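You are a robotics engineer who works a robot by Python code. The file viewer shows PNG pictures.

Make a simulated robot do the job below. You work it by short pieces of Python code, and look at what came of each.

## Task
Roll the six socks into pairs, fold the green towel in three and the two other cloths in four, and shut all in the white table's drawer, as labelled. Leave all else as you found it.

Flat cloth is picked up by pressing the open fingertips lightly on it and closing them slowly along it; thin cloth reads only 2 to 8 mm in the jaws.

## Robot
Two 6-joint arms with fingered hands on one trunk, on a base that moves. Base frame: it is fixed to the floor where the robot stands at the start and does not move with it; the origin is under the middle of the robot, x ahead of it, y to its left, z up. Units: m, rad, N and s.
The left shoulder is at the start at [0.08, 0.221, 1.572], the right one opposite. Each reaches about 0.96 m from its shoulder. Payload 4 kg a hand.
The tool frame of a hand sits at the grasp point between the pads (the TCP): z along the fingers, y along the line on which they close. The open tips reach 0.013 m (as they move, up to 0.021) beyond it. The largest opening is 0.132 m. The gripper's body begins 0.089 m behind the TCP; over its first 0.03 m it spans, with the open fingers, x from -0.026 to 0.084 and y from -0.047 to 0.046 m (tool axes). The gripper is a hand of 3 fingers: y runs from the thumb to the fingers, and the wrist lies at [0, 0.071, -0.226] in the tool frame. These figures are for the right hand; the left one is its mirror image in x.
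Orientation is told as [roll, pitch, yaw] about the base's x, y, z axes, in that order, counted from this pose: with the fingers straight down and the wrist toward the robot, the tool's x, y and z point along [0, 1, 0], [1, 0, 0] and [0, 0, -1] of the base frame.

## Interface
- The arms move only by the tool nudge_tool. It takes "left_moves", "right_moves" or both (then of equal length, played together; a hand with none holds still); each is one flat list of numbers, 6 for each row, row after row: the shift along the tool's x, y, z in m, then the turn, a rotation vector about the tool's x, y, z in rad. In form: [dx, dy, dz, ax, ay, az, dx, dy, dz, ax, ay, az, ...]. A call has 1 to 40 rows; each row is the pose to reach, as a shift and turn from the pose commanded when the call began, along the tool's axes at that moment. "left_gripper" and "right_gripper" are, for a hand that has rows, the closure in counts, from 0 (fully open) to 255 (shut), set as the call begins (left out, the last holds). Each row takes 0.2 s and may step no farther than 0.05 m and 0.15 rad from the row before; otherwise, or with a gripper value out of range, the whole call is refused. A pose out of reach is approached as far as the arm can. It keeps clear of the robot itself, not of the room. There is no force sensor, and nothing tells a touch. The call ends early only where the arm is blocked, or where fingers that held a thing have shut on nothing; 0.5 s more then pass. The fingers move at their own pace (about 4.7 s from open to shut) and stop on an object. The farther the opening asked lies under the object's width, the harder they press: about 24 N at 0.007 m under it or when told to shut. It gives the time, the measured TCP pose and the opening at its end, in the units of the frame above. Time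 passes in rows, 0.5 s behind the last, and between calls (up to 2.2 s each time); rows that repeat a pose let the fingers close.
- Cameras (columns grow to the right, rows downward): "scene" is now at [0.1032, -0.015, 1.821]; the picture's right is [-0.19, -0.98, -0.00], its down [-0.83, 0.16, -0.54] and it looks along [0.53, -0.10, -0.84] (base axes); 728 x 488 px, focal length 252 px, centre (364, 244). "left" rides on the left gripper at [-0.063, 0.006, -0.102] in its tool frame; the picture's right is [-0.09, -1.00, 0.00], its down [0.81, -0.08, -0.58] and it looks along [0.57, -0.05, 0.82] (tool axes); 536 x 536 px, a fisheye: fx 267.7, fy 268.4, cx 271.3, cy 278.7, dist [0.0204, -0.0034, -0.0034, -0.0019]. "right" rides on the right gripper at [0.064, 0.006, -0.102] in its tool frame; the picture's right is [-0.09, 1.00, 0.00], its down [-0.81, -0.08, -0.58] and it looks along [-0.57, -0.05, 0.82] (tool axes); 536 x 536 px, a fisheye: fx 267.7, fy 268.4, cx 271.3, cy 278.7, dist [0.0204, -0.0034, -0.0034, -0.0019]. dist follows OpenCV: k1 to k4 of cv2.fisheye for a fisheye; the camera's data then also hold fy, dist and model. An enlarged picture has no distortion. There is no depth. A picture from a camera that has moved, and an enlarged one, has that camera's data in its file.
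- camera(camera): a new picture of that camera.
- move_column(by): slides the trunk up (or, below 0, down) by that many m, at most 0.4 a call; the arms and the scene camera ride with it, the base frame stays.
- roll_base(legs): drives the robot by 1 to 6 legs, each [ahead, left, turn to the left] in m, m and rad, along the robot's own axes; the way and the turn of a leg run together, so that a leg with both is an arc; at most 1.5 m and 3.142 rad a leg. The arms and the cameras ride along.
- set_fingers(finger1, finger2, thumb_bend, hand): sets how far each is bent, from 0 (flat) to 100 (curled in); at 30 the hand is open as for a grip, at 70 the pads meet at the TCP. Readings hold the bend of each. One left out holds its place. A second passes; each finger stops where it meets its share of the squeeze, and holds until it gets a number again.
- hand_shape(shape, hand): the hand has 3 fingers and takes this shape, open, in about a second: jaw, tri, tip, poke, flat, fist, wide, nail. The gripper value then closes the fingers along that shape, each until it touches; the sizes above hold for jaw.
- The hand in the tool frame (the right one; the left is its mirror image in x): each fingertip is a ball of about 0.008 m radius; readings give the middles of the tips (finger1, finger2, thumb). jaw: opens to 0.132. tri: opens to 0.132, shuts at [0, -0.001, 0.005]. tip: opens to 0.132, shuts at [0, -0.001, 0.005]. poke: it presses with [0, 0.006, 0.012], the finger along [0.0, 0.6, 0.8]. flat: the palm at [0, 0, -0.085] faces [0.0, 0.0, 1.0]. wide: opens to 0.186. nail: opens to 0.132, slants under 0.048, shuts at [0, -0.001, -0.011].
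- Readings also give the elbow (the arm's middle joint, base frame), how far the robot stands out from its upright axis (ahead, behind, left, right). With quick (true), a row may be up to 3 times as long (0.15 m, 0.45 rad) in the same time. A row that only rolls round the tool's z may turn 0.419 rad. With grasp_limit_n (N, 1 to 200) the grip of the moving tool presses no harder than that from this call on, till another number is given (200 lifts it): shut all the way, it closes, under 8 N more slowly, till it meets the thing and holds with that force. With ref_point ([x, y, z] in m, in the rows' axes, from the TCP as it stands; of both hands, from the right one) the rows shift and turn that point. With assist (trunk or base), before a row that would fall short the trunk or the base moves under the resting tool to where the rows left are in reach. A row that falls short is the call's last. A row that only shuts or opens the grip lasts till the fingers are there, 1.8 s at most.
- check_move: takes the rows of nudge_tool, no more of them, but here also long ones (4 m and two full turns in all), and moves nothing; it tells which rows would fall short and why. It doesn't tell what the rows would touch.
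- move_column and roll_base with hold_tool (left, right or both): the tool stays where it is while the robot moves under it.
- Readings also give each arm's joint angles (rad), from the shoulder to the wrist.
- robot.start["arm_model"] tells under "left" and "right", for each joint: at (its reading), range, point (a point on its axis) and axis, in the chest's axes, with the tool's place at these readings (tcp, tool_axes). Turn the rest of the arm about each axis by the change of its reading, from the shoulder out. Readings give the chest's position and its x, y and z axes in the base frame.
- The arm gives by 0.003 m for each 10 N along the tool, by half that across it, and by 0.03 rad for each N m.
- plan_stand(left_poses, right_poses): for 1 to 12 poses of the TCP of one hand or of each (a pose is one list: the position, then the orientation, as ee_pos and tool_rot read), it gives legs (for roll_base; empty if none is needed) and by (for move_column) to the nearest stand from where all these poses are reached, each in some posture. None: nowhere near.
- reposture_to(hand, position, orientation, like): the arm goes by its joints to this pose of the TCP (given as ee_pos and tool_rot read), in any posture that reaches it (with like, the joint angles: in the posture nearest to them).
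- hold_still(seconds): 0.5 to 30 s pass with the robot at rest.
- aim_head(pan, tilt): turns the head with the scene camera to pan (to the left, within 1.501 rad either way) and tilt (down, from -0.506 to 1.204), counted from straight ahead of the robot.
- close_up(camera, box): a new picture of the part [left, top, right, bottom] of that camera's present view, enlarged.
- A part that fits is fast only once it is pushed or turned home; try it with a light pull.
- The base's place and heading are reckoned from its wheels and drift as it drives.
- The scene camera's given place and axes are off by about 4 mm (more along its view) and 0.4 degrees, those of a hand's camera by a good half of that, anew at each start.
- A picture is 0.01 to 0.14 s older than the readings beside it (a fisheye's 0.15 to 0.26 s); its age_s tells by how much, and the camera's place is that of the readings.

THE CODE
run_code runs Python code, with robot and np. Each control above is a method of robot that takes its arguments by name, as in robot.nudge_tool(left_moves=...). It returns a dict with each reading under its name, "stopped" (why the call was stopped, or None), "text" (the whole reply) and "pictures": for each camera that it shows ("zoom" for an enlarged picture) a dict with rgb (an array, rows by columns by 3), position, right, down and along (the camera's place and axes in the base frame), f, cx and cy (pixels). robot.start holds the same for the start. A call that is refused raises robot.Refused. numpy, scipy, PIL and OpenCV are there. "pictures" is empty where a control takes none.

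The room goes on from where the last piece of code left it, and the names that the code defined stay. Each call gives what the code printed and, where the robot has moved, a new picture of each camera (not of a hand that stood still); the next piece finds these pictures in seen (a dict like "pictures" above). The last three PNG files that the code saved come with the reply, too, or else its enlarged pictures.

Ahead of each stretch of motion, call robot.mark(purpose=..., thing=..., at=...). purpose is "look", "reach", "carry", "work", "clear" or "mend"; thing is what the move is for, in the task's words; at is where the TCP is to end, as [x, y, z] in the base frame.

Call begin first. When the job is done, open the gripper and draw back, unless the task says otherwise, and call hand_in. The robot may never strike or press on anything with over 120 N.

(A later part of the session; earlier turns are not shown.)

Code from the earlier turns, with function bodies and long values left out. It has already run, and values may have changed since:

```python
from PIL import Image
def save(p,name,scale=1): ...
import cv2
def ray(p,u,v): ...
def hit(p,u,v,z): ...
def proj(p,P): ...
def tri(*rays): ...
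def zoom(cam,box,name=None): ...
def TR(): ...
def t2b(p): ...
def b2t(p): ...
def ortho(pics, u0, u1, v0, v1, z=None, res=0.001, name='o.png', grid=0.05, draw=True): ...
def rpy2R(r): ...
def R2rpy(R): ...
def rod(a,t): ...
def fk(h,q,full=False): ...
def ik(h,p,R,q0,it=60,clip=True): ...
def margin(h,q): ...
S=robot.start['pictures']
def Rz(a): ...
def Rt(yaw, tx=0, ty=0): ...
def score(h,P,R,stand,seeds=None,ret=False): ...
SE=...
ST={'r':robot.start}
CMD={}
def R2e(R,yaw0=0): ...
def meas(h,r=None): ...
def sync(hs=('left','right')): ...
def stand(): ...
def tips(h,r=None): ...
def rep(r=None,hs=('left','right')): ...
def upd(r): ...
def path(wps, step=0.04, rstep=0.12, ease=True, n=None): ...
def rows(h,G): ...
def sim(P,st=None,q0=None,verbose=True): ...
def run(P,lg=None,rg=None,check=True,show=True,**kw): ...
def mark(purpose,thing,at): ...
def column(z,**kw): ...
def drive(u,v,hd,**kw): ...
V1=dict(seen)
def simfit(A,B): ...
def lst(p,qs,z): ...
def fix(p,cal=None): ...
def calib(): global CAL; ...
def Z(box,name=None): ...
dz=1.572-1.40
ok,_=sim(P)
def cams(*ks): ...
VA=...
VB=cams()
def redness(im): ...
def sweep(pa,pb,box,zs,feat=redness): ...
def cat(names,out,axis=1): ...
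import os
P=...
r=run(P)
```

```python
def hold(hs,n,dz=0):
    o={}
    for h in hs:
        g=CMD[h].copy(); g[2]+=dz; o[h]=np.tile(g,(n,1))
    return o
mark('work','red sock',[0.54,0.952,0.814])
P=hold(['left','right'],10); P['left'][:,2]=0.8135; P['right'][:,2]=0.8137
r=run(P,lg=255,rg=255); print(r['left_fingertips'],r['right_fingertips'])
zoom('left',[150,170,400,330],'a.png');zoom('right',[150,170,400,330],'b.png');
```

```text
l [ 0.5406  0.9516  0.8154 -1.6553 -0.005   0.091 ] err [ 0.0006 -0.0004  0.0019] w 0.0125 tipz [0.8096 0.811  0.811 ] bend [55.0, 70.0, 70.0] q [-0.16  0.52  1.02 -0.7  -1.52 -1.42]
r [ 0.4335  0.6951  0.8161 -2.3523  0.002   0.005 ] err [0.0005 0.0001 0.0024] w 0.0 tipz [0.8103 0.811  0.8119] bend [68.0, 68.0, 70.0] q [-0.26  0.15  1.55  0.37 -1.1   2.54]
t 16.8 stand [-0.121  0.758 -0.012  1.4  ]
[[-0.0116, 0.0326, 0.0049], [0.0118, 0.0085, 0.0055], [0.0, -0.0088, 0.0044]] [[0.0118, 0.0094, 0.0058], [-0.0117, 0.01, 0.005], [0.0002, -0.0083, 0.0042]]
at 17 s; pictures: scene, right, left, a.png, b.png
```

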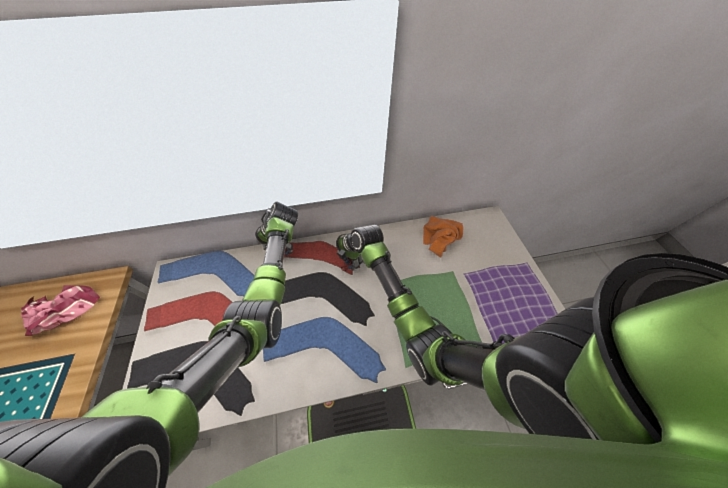

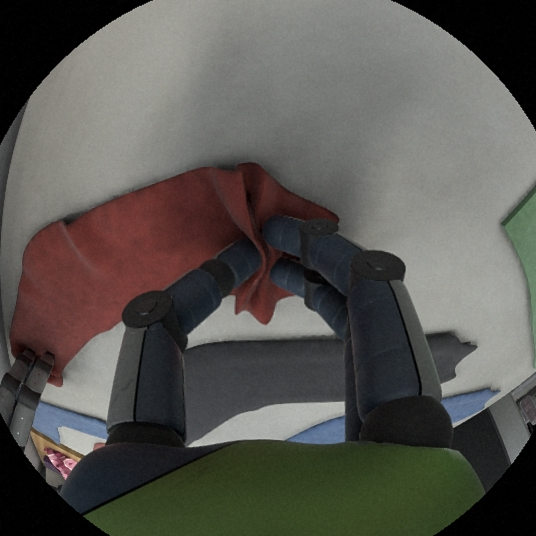

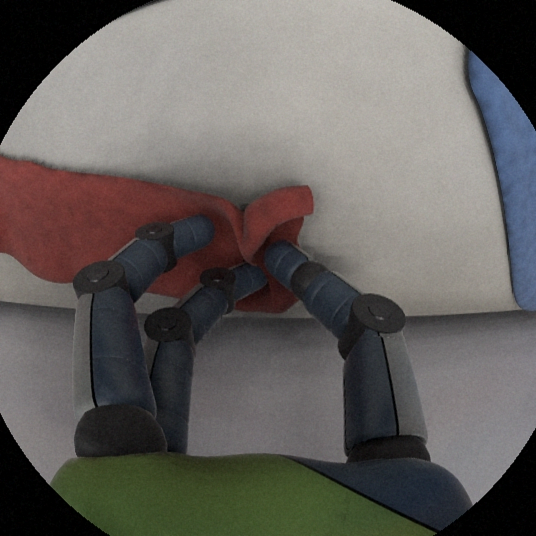

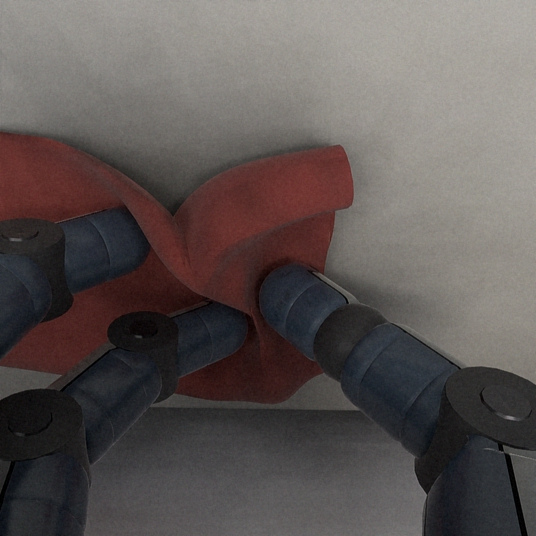

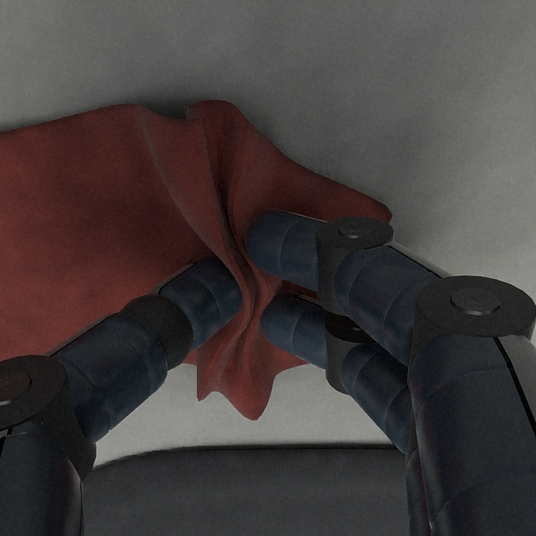

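```python
mark('carry','red sock',[0.42,0.97,1.0])
L=CMD['left'].copy();R_=CMD['right'].copy()
def off(g,du=0,dv=0,dz=0,dy=0,dtx=0,dty=0): return np.array(g,float)+np.array([du,dv,dz,dy,dtx,dty])
P=path({'left':[off(L,0,0,0.07),off(L,-0.02,0,0.16),off(L,-0.12,0.02,0.2,dty=-0.09)],'right':[off(R_,0,0,0.07),off(R_,-0.02,0,0.16),off(R_,-0.12,0.02,0.2)]},step=0.025)
for h,g in(('left',L),('right',R_)): P[h]=np.vstack([off(g,dz=0.003),off(g,dz=0.0035),off(g,dz=0.004),off(g,dz=0.005),P[h]])
sim(P); r=run(P,lg=255,rg=255)
Z([220,170,420,340],'a.png');
```

```text
sim left rows 17 margin,row,joint (np.float64(0.0), 13, 4) max dq 0.08 lowest elbow/wrist 1.042 BAD [(13, np.float64(0.004)), (14, np.float64(0.02)), (15, np.float64(0.033)), (16, np.float64(0.038))] end [-0.16  0.35  1.87 -0.84 -2.01 -1.97]
 sim right rows 17 margin,row,joint (np.float64(0.14), 16, 5) max dq 0.07 lowest elbow/wrist 1.029  [] end [-0.41  0.06  2.28  0.25 -1.68  2.86]
 sim left rows 17 margin,row,joint (np.float64(0.0), 13, 4) max dq 0.08 lowest elbow/wrist 1.042 BAD [(13, np.float64(0.004)), (14, np.float64(0.02)), (15, np.float64(0.033)), (16, np.float64(0.038))] end [-0.16  0.35  1.87 -0.84 -2.01 -1.97]
 sim right rows 17 margin,row,joint (np.float64(0.14), 16, 5) max dq 0.07 lowest elbow/wrist 1.029  [] end [-0.41  0.06  2.28  0.25 -1.68  2.86]
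Traceback (most recent call last):
  File "code27", line 7, in <module>
    sim(P); r=run(P,lg=255,rg=255)
              ~~~^^^^^^^^^^^^^^^^^
  File "code14", line 62, in run
    if not ok: sim(P); raise RuntimeError('path not reachable')
                       ^^^^^^^^^^^^^^^^^^^^^^^^^^^^^^^^^^^^^^^^
RuntimeError: path not reachable
at 17 s; pictures: none, as the robot has not moved
```

```python
P=path({'left':[off(L,-0.003,0,0.05)],'right':[off(R_,-0.003,0,0.05)]},step=0.02)
for h,g in(('left',L),('right',R_)): P[h]=np.vstack([off(g,dz=0.003),off(g,dz=0.0035),off(g,dz=0.004),off(g,dz=0.005),P[h]])
r=run(P,lg=255,rg=255)
column(1.55);rep()
Z([220,170,420,340],'a.png');
```

```text
l [ 0.5367  0.9518  0.8625 -1.6553  0.      0.089 ] err [-0.0003 -0.0002 -0.001 ] w 0.0 tipz [0.8603 0.8562 0.8603] bend [67.0, 69.0, 70.0] q [-0.16  0.49  1.2  -0.7  -1.65 -1.52]
r [ 0.4299  0.6945  0.8629 -2.3513 -0.002   0.004 ] err [-0.0001 -0.0005 -0.0008] w 0.0 tipz [0.8582 0.8573 0.8588] bend [71.0, 71.0, 69.0] q [-0.27  0.15  1.69  0.35 -1.23  2.59]
t 20.3 stand [-0.121  0.758 -0.012  1.4  ]
l [ 0.5371  0.9519  1.0111 -1.6553  0.      0.087 ] err [0. 0. 0.] w 0.0 tipz [1.0089 1.0047 1.0089] bend [67.0, 69.0, 70.0] q [-0.16  0.48  1.2  -0.7  -1.65 -1.52]
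r [ 0.4302  0.6945  1.0119 -2.3513 -0.002   0.004 ] err [0. 0. 0.] w 0.0 tipz [1.0072 1.0063 1.0078] bend [71.0, 71.0, 69.0] q [-0.27  0.15  1.69  0.35 -1.23  2.59]
t 22.9 stand [-0.121  0.758 -0.012  1.549]
at 23 s; pictures: scene, right, left, a.png
```

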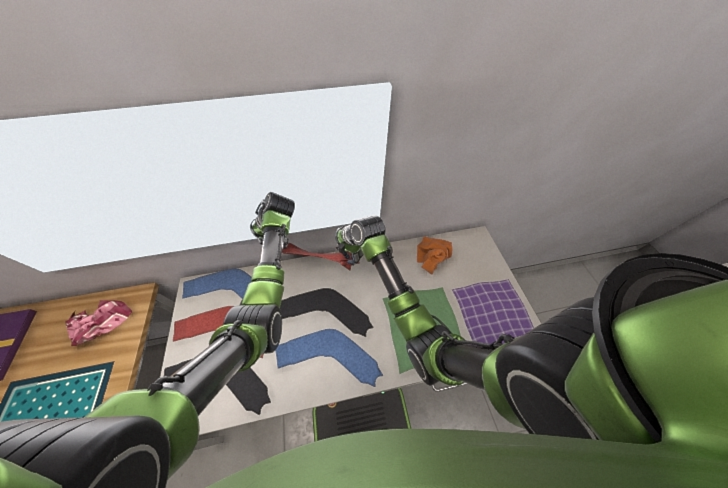

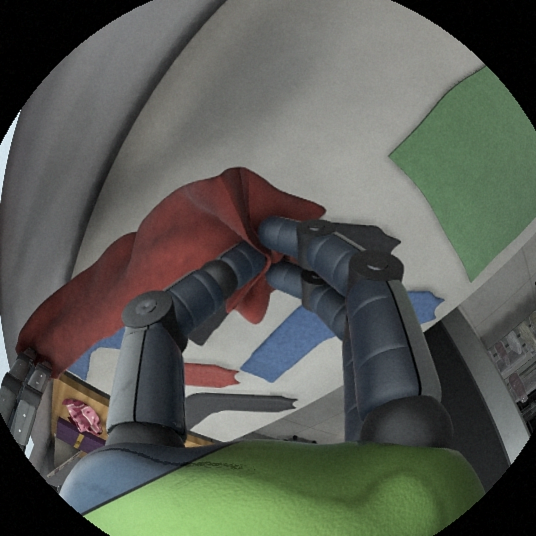

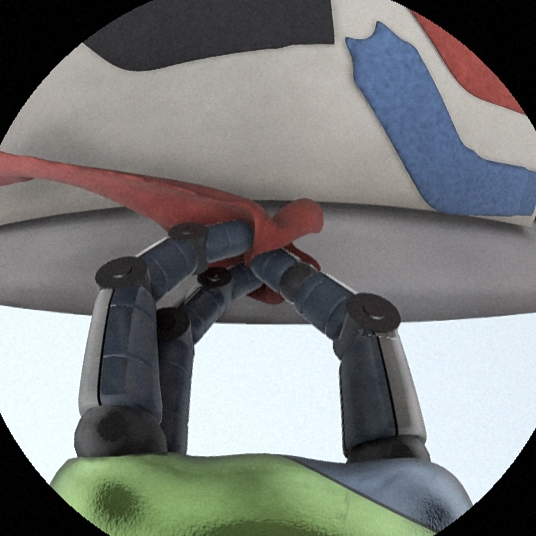

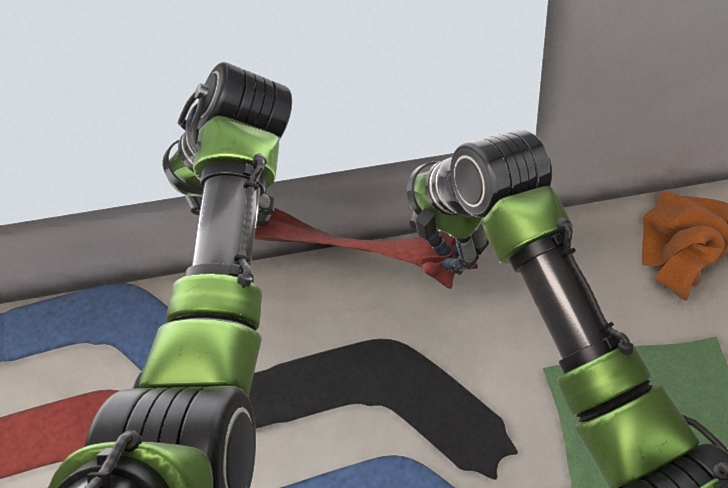

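```python
for st in[(-0.25,1.10,-0.012,1.55),(-0.22,1.10,-0.012,1.55),(-0.22,1.10,-0.012,1.45)]:
    print(st,[round(score('left',(0.367+a,1.355,z),Rt(-1.65,0,0),st,[SE['in']]),2) for a,z in((0,0.815),(0.08,0.92))],[round(score('right',(0.26+a,1.098,z),Rt(-2.35),st,[SE['out']]),2) for a,z in((0,0.815),(0.08,0.92))])
mark('carry','red sock',[0.44,1.29,1.01])
s=stand(); drive(-0.22,1.09,s[2]); rep()
V=cams()
zz=[Z([200,170,400,350]),Z([300,200,560,400]),V['scene']]
_=ortho(zz,-0.05,0.65,0.5,1.5,z=0.799,name='a.png')
```

```text
(-0.25, 1.1, -0.012, 1.55) [np.float64(-0.11), np.float64(-0.1)] [np.float64(0.51), np.float64(0.45)]
(-0.22, 1.1, -0.012, 1.55) [np.float64(0.15), np.float64(0.27)] [np.float64(0.45), np.float64(0.41)]
(-0.22, 1.1, -0.012, 1.45) [np.float64(0.52), np.float64(0.39)] [np.float64(0.3), np.float64(0.3)]
l [ 0.4413  1.2778  1.0116 -1.6533  0.      0.087 ] err [0. 0. 0.] w 0.0 tipz [1.0094 1.0052 1.0094] bend [67.0, 69.0, 70.0] q [-0.16  0.48  1.2  -0.7  -1.65 -1.52]
r [ 0.3347  1.0207  1.0125 -2.3503 -0.002   0.004 ] err [0. 0. 0.] w 0.0 tipz [1.0078 1.0069 1.0084] bend [71.0, 71.0, 69.0] q [-0.27  0.15  1.7   0.35 -1.24  2.59]
t 26.1 stand [-0.212  1.085 -0.017  1.549]
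at 26 s; pictures: scene, right, left, a.png
```

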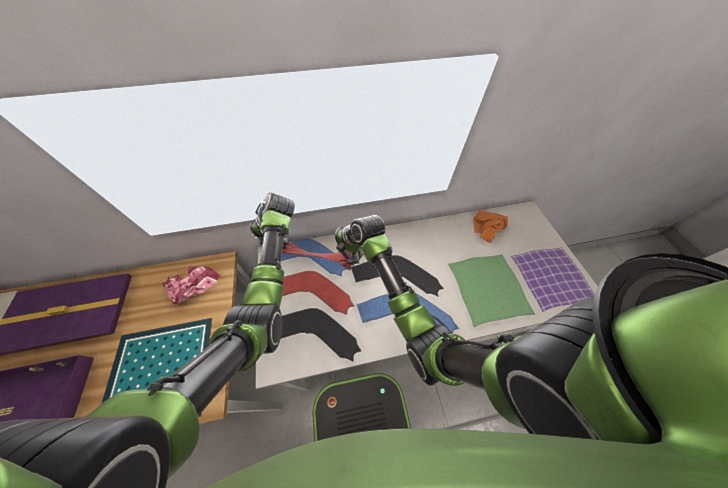

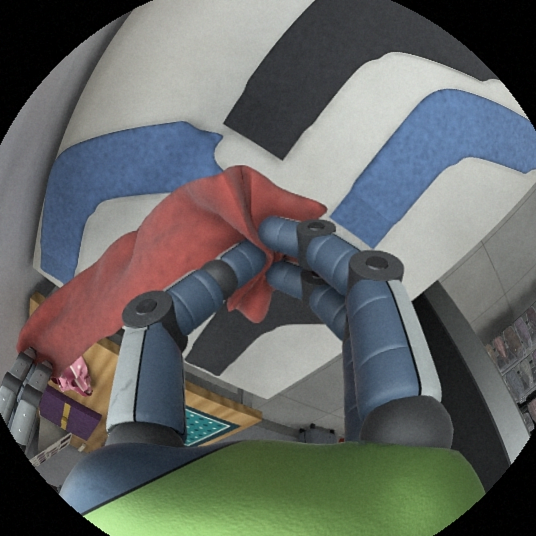

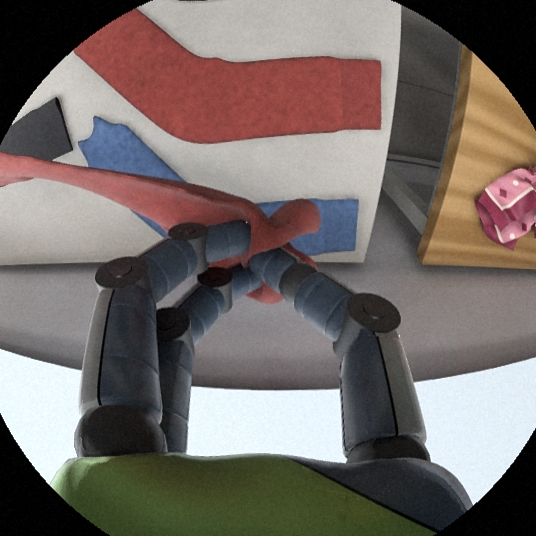

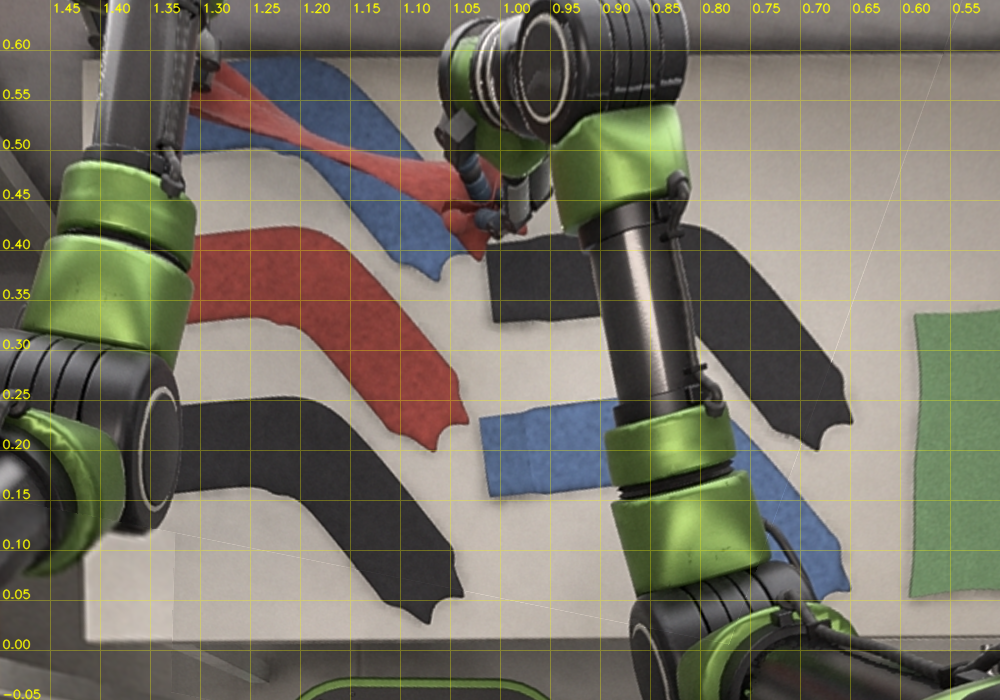

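```python
_=ortho(V['left'],0.25,0.6,1.15,1.48,z=0.799,res=0.0005,name='a.png')
Le=np.array([0.369,1.322,0.8215,-1.62,0,0.0]);Re=np.array([0.281,1.108,0.8215,-2.35,0,0])
n=np.array([0.923,-0.384])
def arc(E,pts): return [off(E,*(n*a),z-E[2]) for a,z in pts]
pts=[(0.108,0.935),(0.088,0.895),(0.045,0.857),(0.01,0.831),(0,0.8215)]
P=path({'left':arc(Le,pts),'right':arc(Re,pts)},step=0.018); sim(P)
```

```text
sim left rows 16 margin,row,joint (np.float64(-0.12), 11, 2) max dq 4.01 lowest elbow/wrist 1.097 BAD [(6, np.float64(0.001)), (7, np.float64(0.003)), (8, np.float64(0.004)), (9, np.float64(0.002))] end [-0.22  2.16  0.03 -1.21 -1.16  3.  ]
 sim right rows 16 margin,row,joint (np.float64(0.38), 15, 5) max dq 0.08 lowest elbow/wrist 1.048  [] end [-0.5   0.17  1.09  0.34 -0.62  2.63]
at 26 s; pictures: a.png
```

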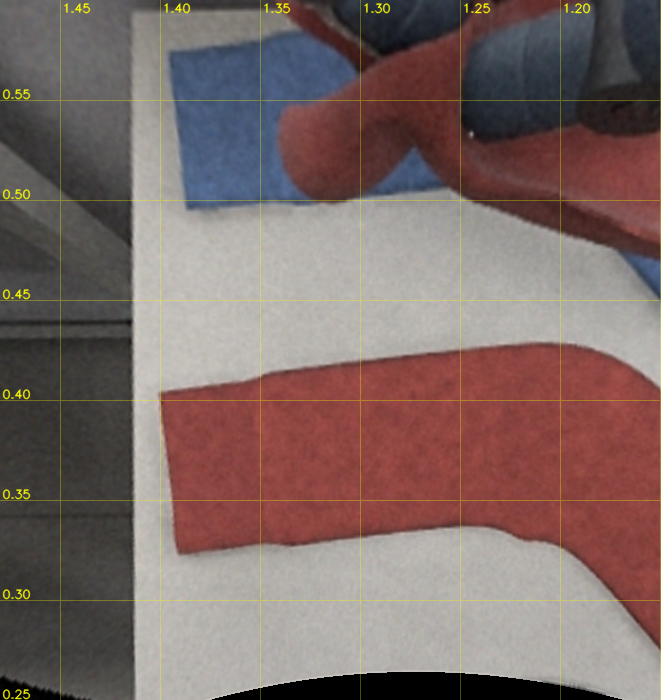

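```python
Le=np.array([0.366,1.322,0.8215,-1.64,0,0.0]);Re=np.array([0.280,1.108,0.8215,-2.35,0,0])
P=path({'left':arc(Le,[(0.108,1.035)]),'right':arc(Re,[(0.108,1.035)])},step=0.025); ok,_=sim(P)
mark('carry','red sock',Le)
run(P); column(stand()[3]-0.10)
P=path({'left':arc(Le,pts[1:]),'right':arc(Re,pts[1:])},step=0.018); sim(P); run(P)
V=cams();zz=[Z([200,170,400,350]),Z([300,200,560,400]),V['scene']]
_=ortho(zz,0.1,0.65,0.9,1.5,z=0.802,name='a.png',res=0.0007)
```

```text
sim left rows 4 margin,row,joint (np.float64(0.32), 3, 4) max dq 0.06 lowest elbow/wrist 1.243  [] end [-0.15  0.65  1.   -0.7  -1.69 -1.55]
 sim right rows 4 margin,row,joint (np.float64(0.35), 3, 5) max dq 0.05 lowest elbow/wrist 1.189  [] end [-0.33  0.31  1.53  0.32 -1.22  2.66]
l [ 0.4653  1.2808  1.0353 -1.6453  0.002   0.    ] err [-0.0004  0.0003  0.0003] w 0.0 tipz [1.0341 1.0279 1.0331] bend [67.0, 69.0, 70.0] q [-0.14  0.63  1.03 -0.7  -1.69 -1.56]
r [ 0.3792  1.067   1.0352 -2.3503  0.     -0.002 ] err [-0.0005  0.0004  0.0002] w 0.0 tipz [1.0304 1.0296 1.0311] bend [71.0, 71.0, 69.0] q [-0.33  0.31  1.55  0.31 -1.23  2.66]
t 27.4 stand [-0.212  1.084 -0.017  1.549]
 sim left rows 10 margin,row,joint (np.float64(0.34), 0, 4) max dq 0.04 lowest elbow/wrist 1.049  [] end [-0.1   0.33  1.19 -0.7  -1.55 -1.5 ]
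 sim right rows 10 margin,row,joint (np.float64(0.24), 9, 5) max dq 0.04 lowest elbow/wrist 1.049  [] end [-0.5   0.09  1.5   0.24 -0.93  2.76]
l [ 0.3655  1.3211  0.8214 -1.6343  0.002   0.002 ] err [-0.0005 -0.0009 -0.0001] w 0.0 tipz [0.8201 0.814  0.8192] bend [67.0, 69.0, 70.0] q [-0.1   0.32  1.19 -0.7  -1.55 -1.5 ]
r [ 0.2795  1.1078  0.8214 -2.3513  0.002  -0.002 ] err [-0.0005 -0.0002 -0.0001] w 0.0 tipz [0.8166 0.8158 0.8173] bend [71.0, 71.0, 69.0] q [-0.5   0.09  1.5   0.24 -0.92  2.76]
t 31.8 stand [-0.212  1.084 -0.017  1.45 ]
at 33 s; pictures: scene, right, left, a.png
```

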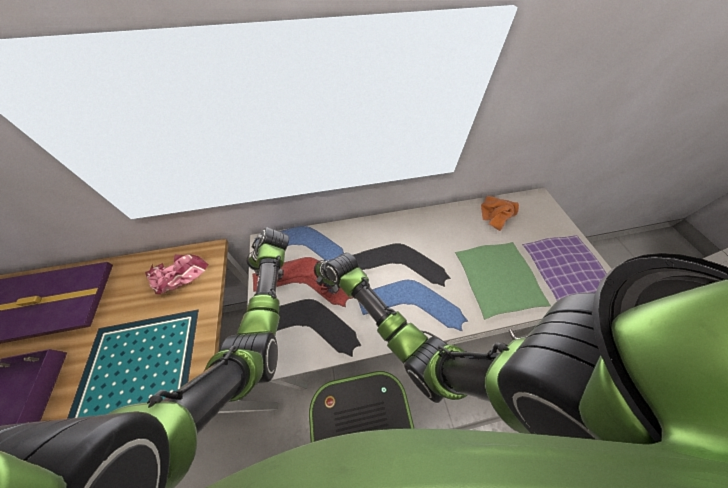

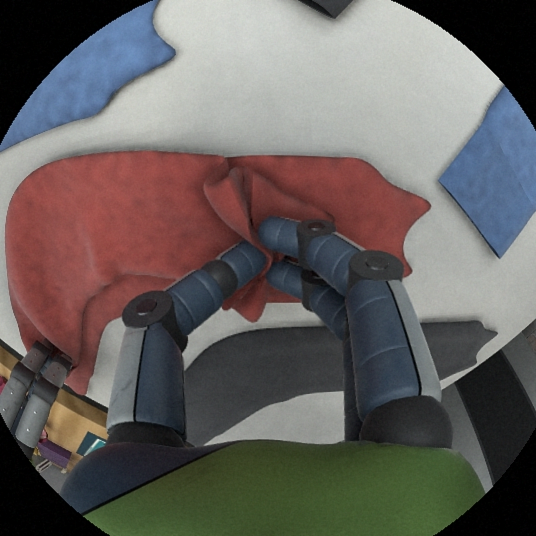

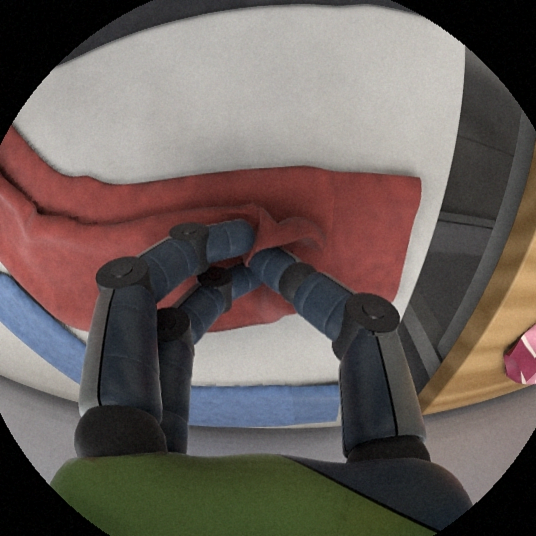

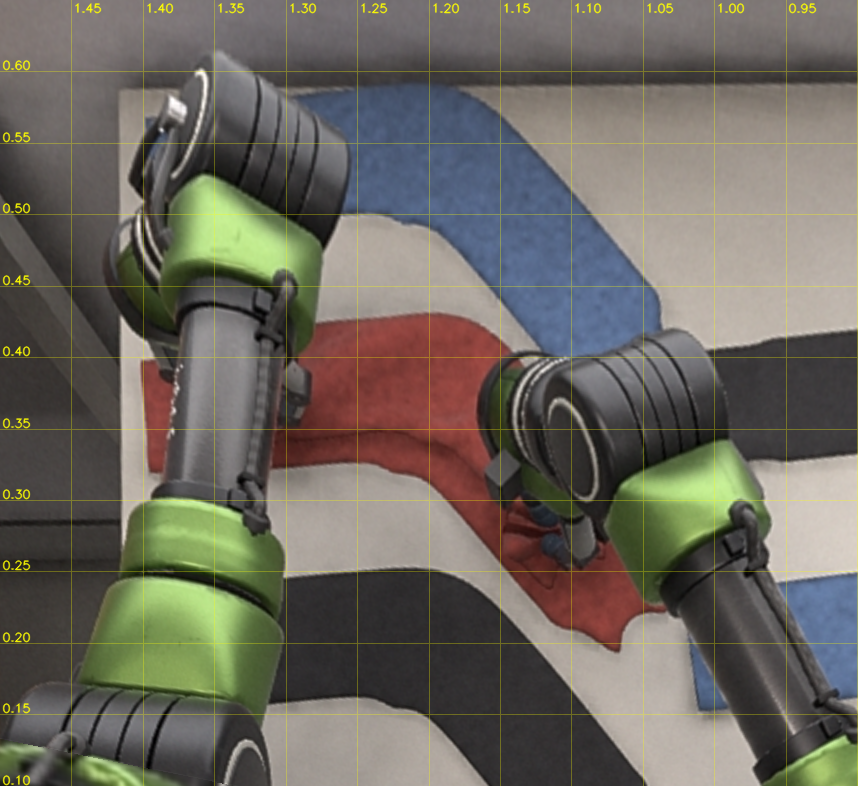

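```python
mark('clear','red sock',off(Le,0,0.026,0))
def lin(h,g,n,pre=0,post=0):
    s=np.r_[np.zeros(pre),np.arange(1,n+1)/n,np.ones(post)]; return CMD[h]+s[:,None]*(np.array(g)-CMD[h])
P={'left':lin('left',off(Le,-0.002,0.026,0),9),'right':lin('right',off(Re,-0.019,-0.018,0),9)}
for h in P: P[h][:,2]=0.8175
r=run(P,lg=150,rg=150)
zoom('left',[150,130,450,360],'a.png');zoom('right',[150,130,450,360],'b.png');
```

```text
l [ 0.3635  1.3471  0.8172 -1.6363 -0.002  -0.002 ] err [-0.0005 -0.0009 -0.0003] w 0.0551 tipz [0.812  0.812  0.8129] bend [53.0, 53.0, 54.0] q [-0.04  0.31  1.19 -0.7  -1.51 -1.54]
r [ 0.2606  1.0897  0.8174 -2.3503  0.002  -0.002 ] err [-0.0004 -0.0003 -0.0001] w 0.0236 tipz [0.813  0.8131 0.815 ] bend [65.0, 64.0, 63.0] q [-0.48  0.02  1.57  0.26 -0.93  2.74]
t 35.4 stand [-0.212  1.084 -0.017  1.45 ]
at 35 s; pictures: scene, right, left, a.png, b.png
```

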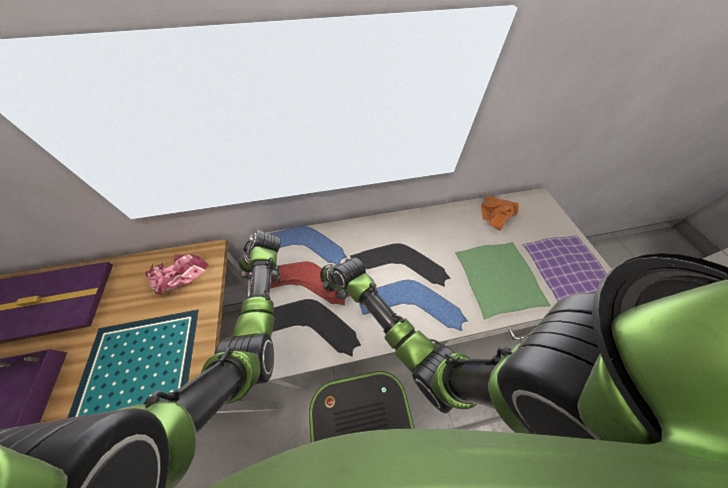

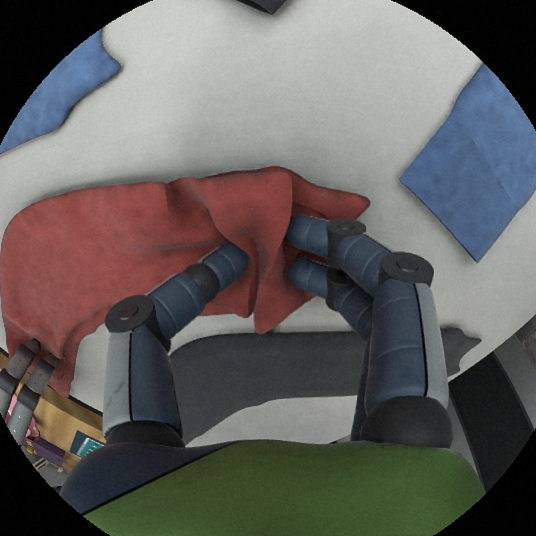

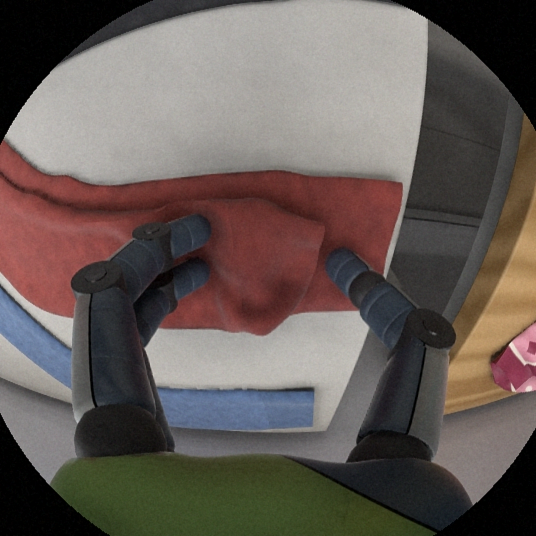

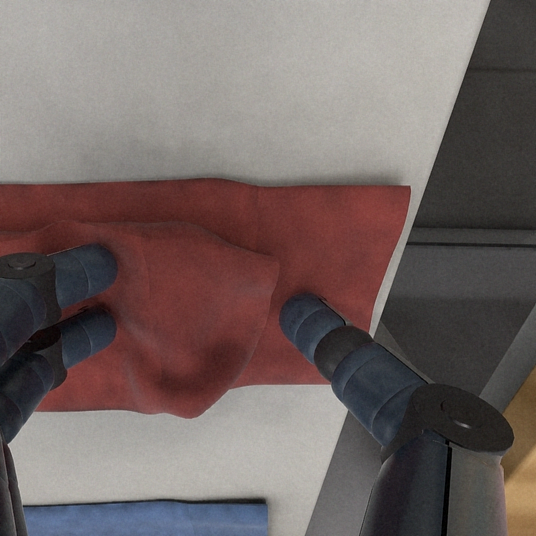

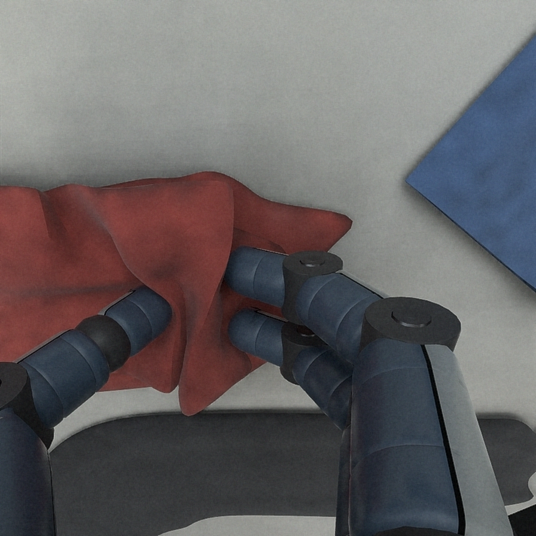

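```python
mark('clear','red sock',[0.40,1.348,0.90])
P=path({'left':[off(CMD['left'],0,0,0.03),off(CMD['left'],0.02,0,0.09)],'right':[off(CMD['right'],0,0,0.03),off(CMD['right'],0.02,0,0.09)]},step=0.02)
run(P)
V=cams()
_=ortho(V['left'],0.25,0.5,1.15,1.45,z=0.804,res=0.0005,name='a.png')
_=ortho(V['right'],0.15,0.45,0.98,1.28,z=0.804,res=0.0005,name='b.png')
```

```text
l [ 0.3827  1.3476  0.9067 -1.6363  0.002  -0.002 ] err [-0.0013 -0.0004 -0.0008] w 0.054 tipz [0.9016 0.9019 0.9026] bend [54.0, 54.0, 54.0] q [-0.04  0.35  1.4  -0.71 -1.7  -1.69]
r [ 0.2801  1.0901  0.9069 -2.3503  0.002  -0.002 ] err [-0.0009  0.0001 -0.0006] w 0.0538 tipz [0.902  0.902  0.9029] bend [54.0, 54.0, 54.0] q [-0.46  0.08  1.77  0.24 -1.18  2.79]
t 37.1 stand [-0.212  1.084 -0.017  1.45 ]
at 37 s; pictures: scene, right, left, a.png, b.png
```

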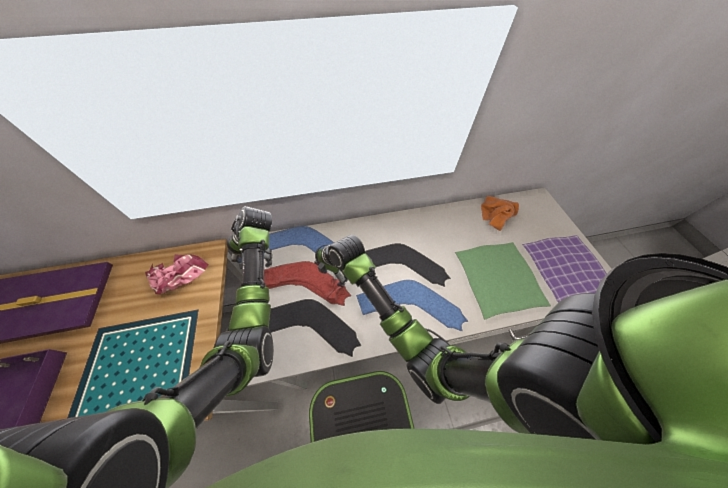

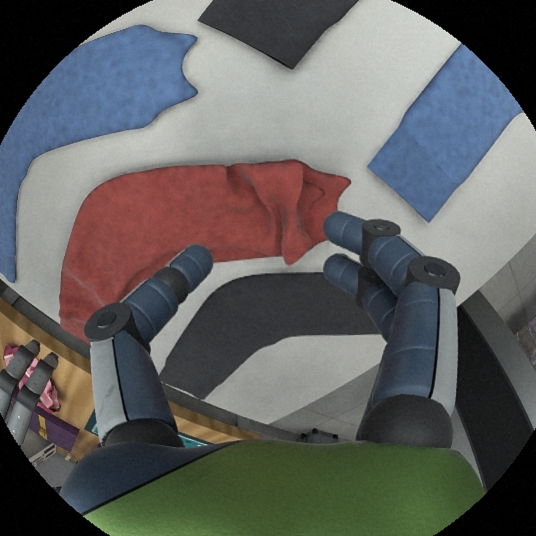

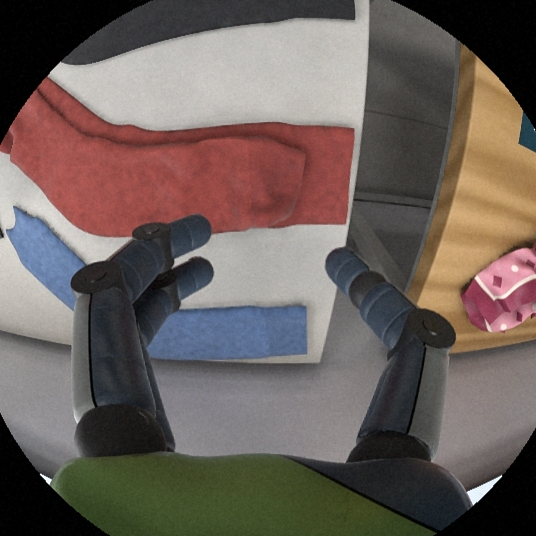

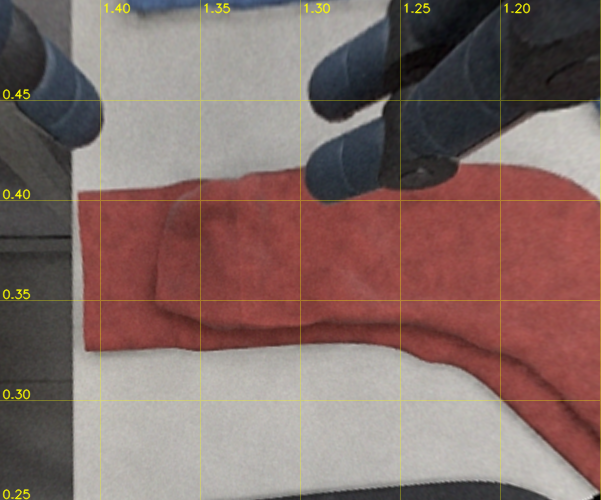

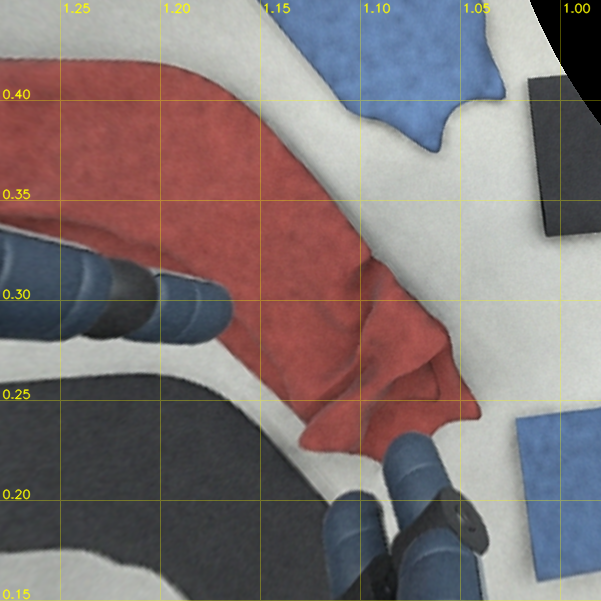

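```python
print(b2t(tri(ray(fix(V1['scene']),380,222),ray(V['scene'],455,172),ray(fix(S['scene']),382,130))[0]), b2t(hit(V['scene'],305,388,0)))
for st in[(-0.212,1.084,-0.017,1.28),(-0.212,1.084,-0.017,1.32),(-0.15,1.05,-0.017,1.35),(-0.15,1.05,-0.017,1.40),(-0.14,1.06,-0.017,1.42)]:
    print(st,[round(score('left',(0.538,1.36,z),Rt(-1.7,0,0.03),st,[SE['in']]),2) for z in(0.815,0.88)],[round(score('right',(0.425,1.083,z),Rt(-2.35),st,[SE['out']]),2) for z in(0.815,0.88)])
for st in[(-0.212,1.084,-0.017,1.55),(-0.15,1.05,-0.017,1.55),(-0.25,0.9,0,1.5),(-0.3,0.8,0,1.5),(-0.25,0.8,0,1.55)]:
    print(st,[round(score('left',(0.195+a,0.96,z),Rt(-1.7,0,0.0),st,[SE['in']]),2) for a,z in((0,0.815),(0.1,0.93))],[round(score('right',(0.085+a,0.71,z),Rt(-2.35),st,[SE['out']]),2) for a,z in((0,0.815),(0.1,0.93))])
_=ortho([V['left'],V['right']],0.33,0.62,1.0,1.45,z=0.799,res=0.0005,name='a.png')
```

```text
[0.5924 0.5406 0.9984] [0.0369 1.3763 0.    ]
(-0.212, 1.084, -0.017, 1.28) [np.float64(0.44), np.float64(0.36)] [np.float64(0.33), np.float64(0.28)]
(-0.212, 1.084, -0.017, 1.32) [np.float64(0.25), np.float64(0.44)] [np.float64(0.36), np.float64(0.31)]
(-0.15, 1.05, -0.017, 1.35) [np.float64(0.54), np.float64(0.39)] [np.float64(0.26), np.float64(0.21)]
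(-0.15, 1.05, -0.017, 1.4) [np.float64(0.48), np.float64(0.5)] [np.float64(0.3), np.float64(0.25)]
(-0.14, 1.06, -0.017, 1.42) [np.float64(0.45), np.float64(0.52)] [np.float64(0.33), np.float64(0.27)]
(-0.212, 1.084, -0.017, 1.55) [np.float64(-0.04), np.float64(0.28)] [np.float64(0.61), np.float64(0.48)]
(-0.15, 1.05, -0.017, 1.55) [np.float64(0.29), np.float64(0.08)] [np.float64(0.56), np.float64(0.47)]
(-0.25, 0.9, 0, 1.5) [np.float64(0.29), np.float64(0.15)] [np.float64(0.73), np.float64(0.61)]
(-0.3, 0.8, 0, 1.5) [np.float64(0.45), np.float64(0.3)] [np.float64(0.55), np.float64(0.47)]
(-0.25, 0.8, 0, 1.55) [np.float64(0.53), np.float64(0.35)] [np.float64(0.57), np.float64(0.5)]
at 37 s; pictures: a.png
```

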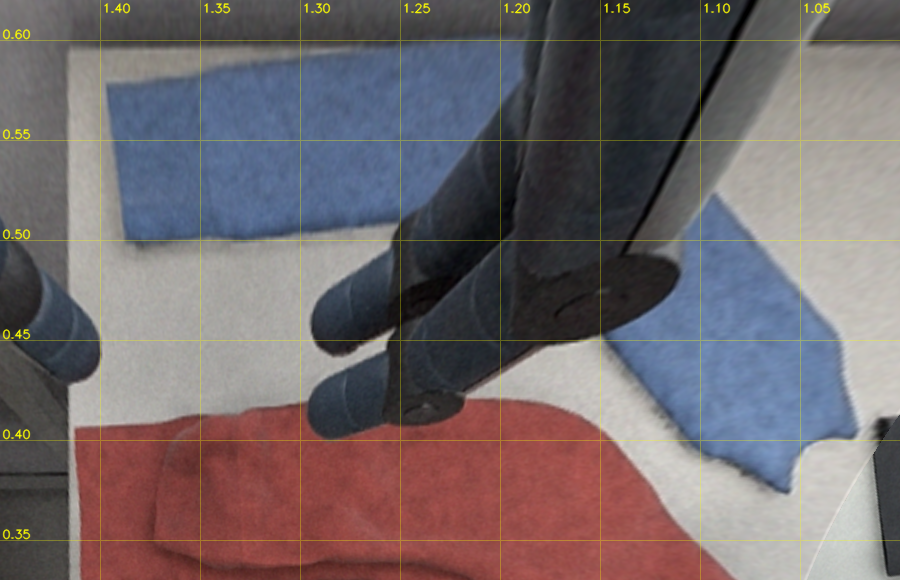

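```python
def cnt(w): return (0.132-w)/(0.132-0.0545)*150
Lp=np.array([0.534,1.358,0.8143,-1.72,0,0.035]);Rp=np.array([0.423,1.075,0.8143,-2.38,0,0])
mark('reach','blue sock',Lp)
dz=0.13
P=path({'left':[off(Lp,-0.005,0,0.04+dz)],'right':[off(Rp,0,0,0.04+dz)]},step=0.035); sim(P)
run(P,lg=cnt(0.042),rg=cnt(0.042)); column(stand()[3]-dz); rep()
V=cams()
def dots(name,box,res,pts,col=(0,255,0)):
    im=np.array(Image.open(name))
    for q in pts: cv2.circle(im,(int((box[3]-q[1])/res),int((box[1]-q[0])/res)),max(3,int(0.008/res)),col,1,cv2.LINE_AA)
    Image.fromarray(im).save(name)
def tippos(g,w):
    y=w/2+0.008; return g[:3]+np.array([[0.012,y,0.005],[-0.012,y,0.005],[0,-y,0.005]])@Rt(*g[3:]).T
def view(pics,g,w,name,half=0.1,z=0.799,res=0.0004):
    box=(g[0]-half,g[0]+half,g[1]-half,g[1]+half); ortho(pics,*box,z=z,res=res,name=name); dots(name,box,res,tippos(g,w))
view(V['left'],Lp,0.042,'a.png');view(V['right'],Rp,0.042,'b.png')
```

```text
sim left rows 6 margin,row,joint (np.float64(0.33), 0, 4) max dq 0.14 lowest elbow/wrist 1.121  [] end [-0.01  0.82  0.83 -0.69 -1.53 -1.7 ]
 sim right rows 6 margin,row,joint (np.float64(0.23), 0, 5) max dq 0.08 lowest elbow/wrist 1.083  [] end [-0.32  0.46  1.46  0.3  -1.28  2.7 ]
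l [ 0.5278  1.358   0.9844 -1.7153  0.002   0.037 ] err [-0.0012  0.      0.0001] w 0.042 tipz [0.9784 0.981  0.9805] bend [57.0, 57.0, 57.0] q [-0.01  0.8   0.88 -0.69 -1.54 -1.7 ]
r [ 0.4215  1.075   0.9842 -2.3783 -0.002  -0.002 ] err [-0.0015  0.     -0.0001] w 0.0422 tipz [0.9792 0.9788 0.9803] bend [58.0, 57.0, 57.0] q [-0.33  0.45  1.48  0.3  -1.29  2.7 ]
t 38.9 stand [-0.212  1.084 -0.017  1.45 ]
l [ 0.5276  1.3585  0.8541 -1.7153  0.002   0.037 ] err [0. 0. 0.] w 0.042 tipz [0.8481 0.8507 0.8502] bend [57.0, 57.0, 57.0] q [-0.01  0.8   0.88 -0.69 -1.54 -1.7 ]
r [ 0.4219  1.0752  0.8548 -2.3783  0.     -0.002 ] err [0. 0. 0.] w 0.0422 tipz [0.8498 0.8493 0.851 ] bend [57.0, 57.0, 57.0] q [-0.33  0.45  1.48  0.3  -1.29  2.7 ]
t 41.2 stand [-0.212  1.084 -0.017  1.32 ]
at 41 s; pictures: scene, right, left, a.png, b.png
```

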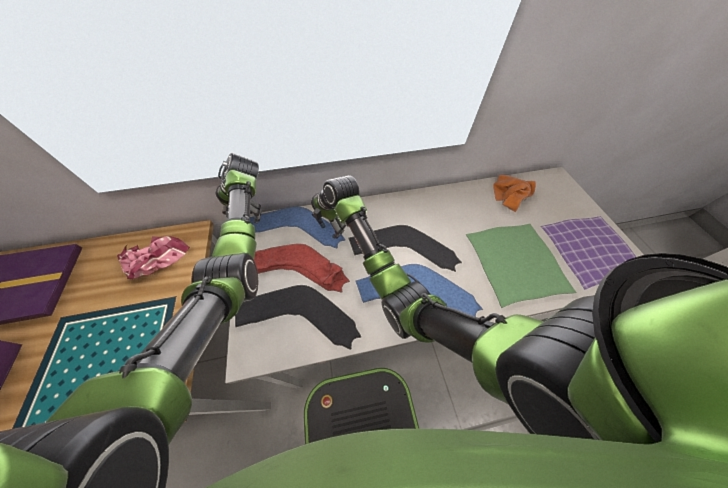

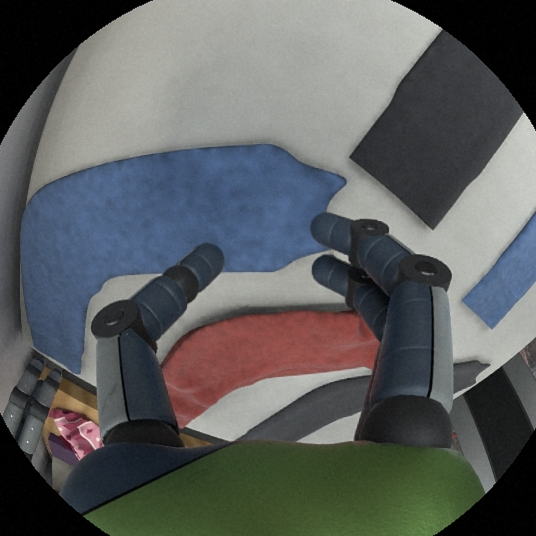

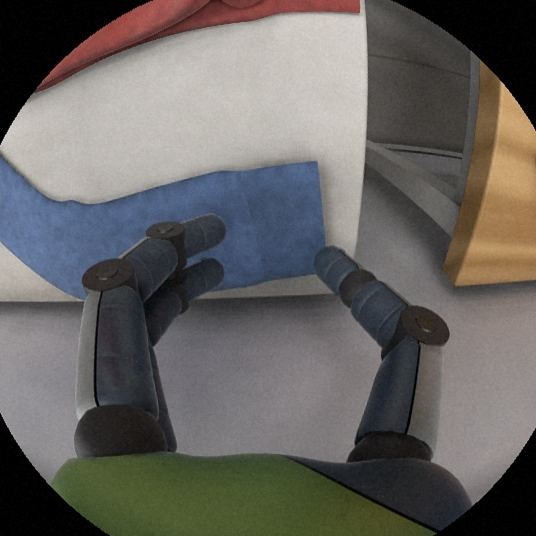

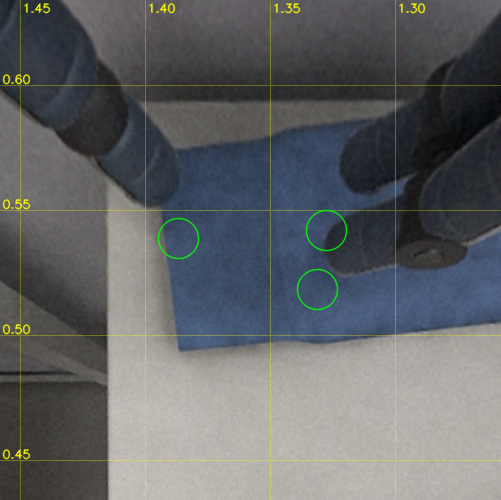

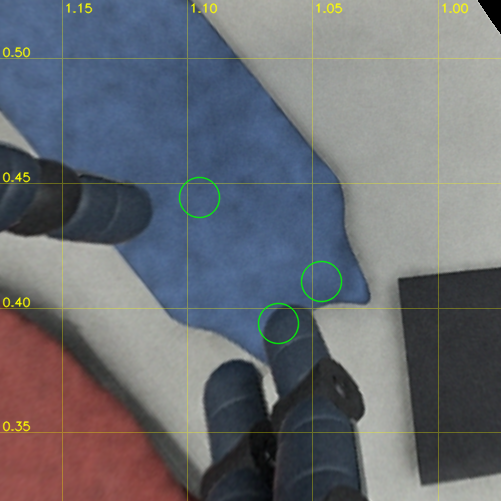

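```python
Lp=np.array([0.534,1.355,0.8143,-1.70,0,0.03]);Rp=np.array([0.425,1.077,0.8143,-2.38,0,0])
run(path({'left':[Lp],'right':[Rp]},step=0.015))
mark('work','blue sock',Lp)
run(hold(['left','right'],7),lg=255,rg=255)
zoom('left',[150,130,450,360],'a.png');zoom('right',[150,130,450,360],'b.png');
```

```text
l [ 0.5347  1.3548  0.8156 -1.6993 -0.005   0.033 ] err [ 0.0007 -0.0002  0.0013] w 0.0424 tipz [0.8099 0.8123 0.8119] bend [58.0, 57.0, 57.0] q [-0.01  0.87  0.63 -0.7  -1.42 -1.58]
r [ 0.4258  1.0767  0.8157 -2.3783  0.002  -0.    ] err [ 0.0008 -0.0003  0.0014] w 0.0422 tipz [0.8106 0.8101 0.812 ] bend [57.0, 57.0, 57.0] q [-0.33  0.44  1.37  0.31 -1.18  2.67]
t 42.6 stand [-0.212  1.084 -0.017  1.32 ]
l [ 0.5355  1.3541  0.8159 -1.6993 -0.007   0.035 ] err [ 0.0015 -0.0009  0.0016] w 0.0 tipz [0.8111 0.8105 0.8115] bend [70.0, 70.0, 70.0] q [-0.01  0.87  0.63 -0.69 -1.42 -1.58]
r [ 0.4261  1.0777  0.8155 -2.3863  0.002   0.005 ] err [0.0011 0.0007 0.0012] w 0.0 tipz [0.8109 0.8107 0.8105] bend [73.0, 72.0, 68.0] q [-0.33  0.44  1.37  0.3  -1.17  2.68]
t 46.7 stand [-0.212  1.084 -0.017  1.32 ]
at 47 s; pictures: scene, right, left, a.png, b.png
```

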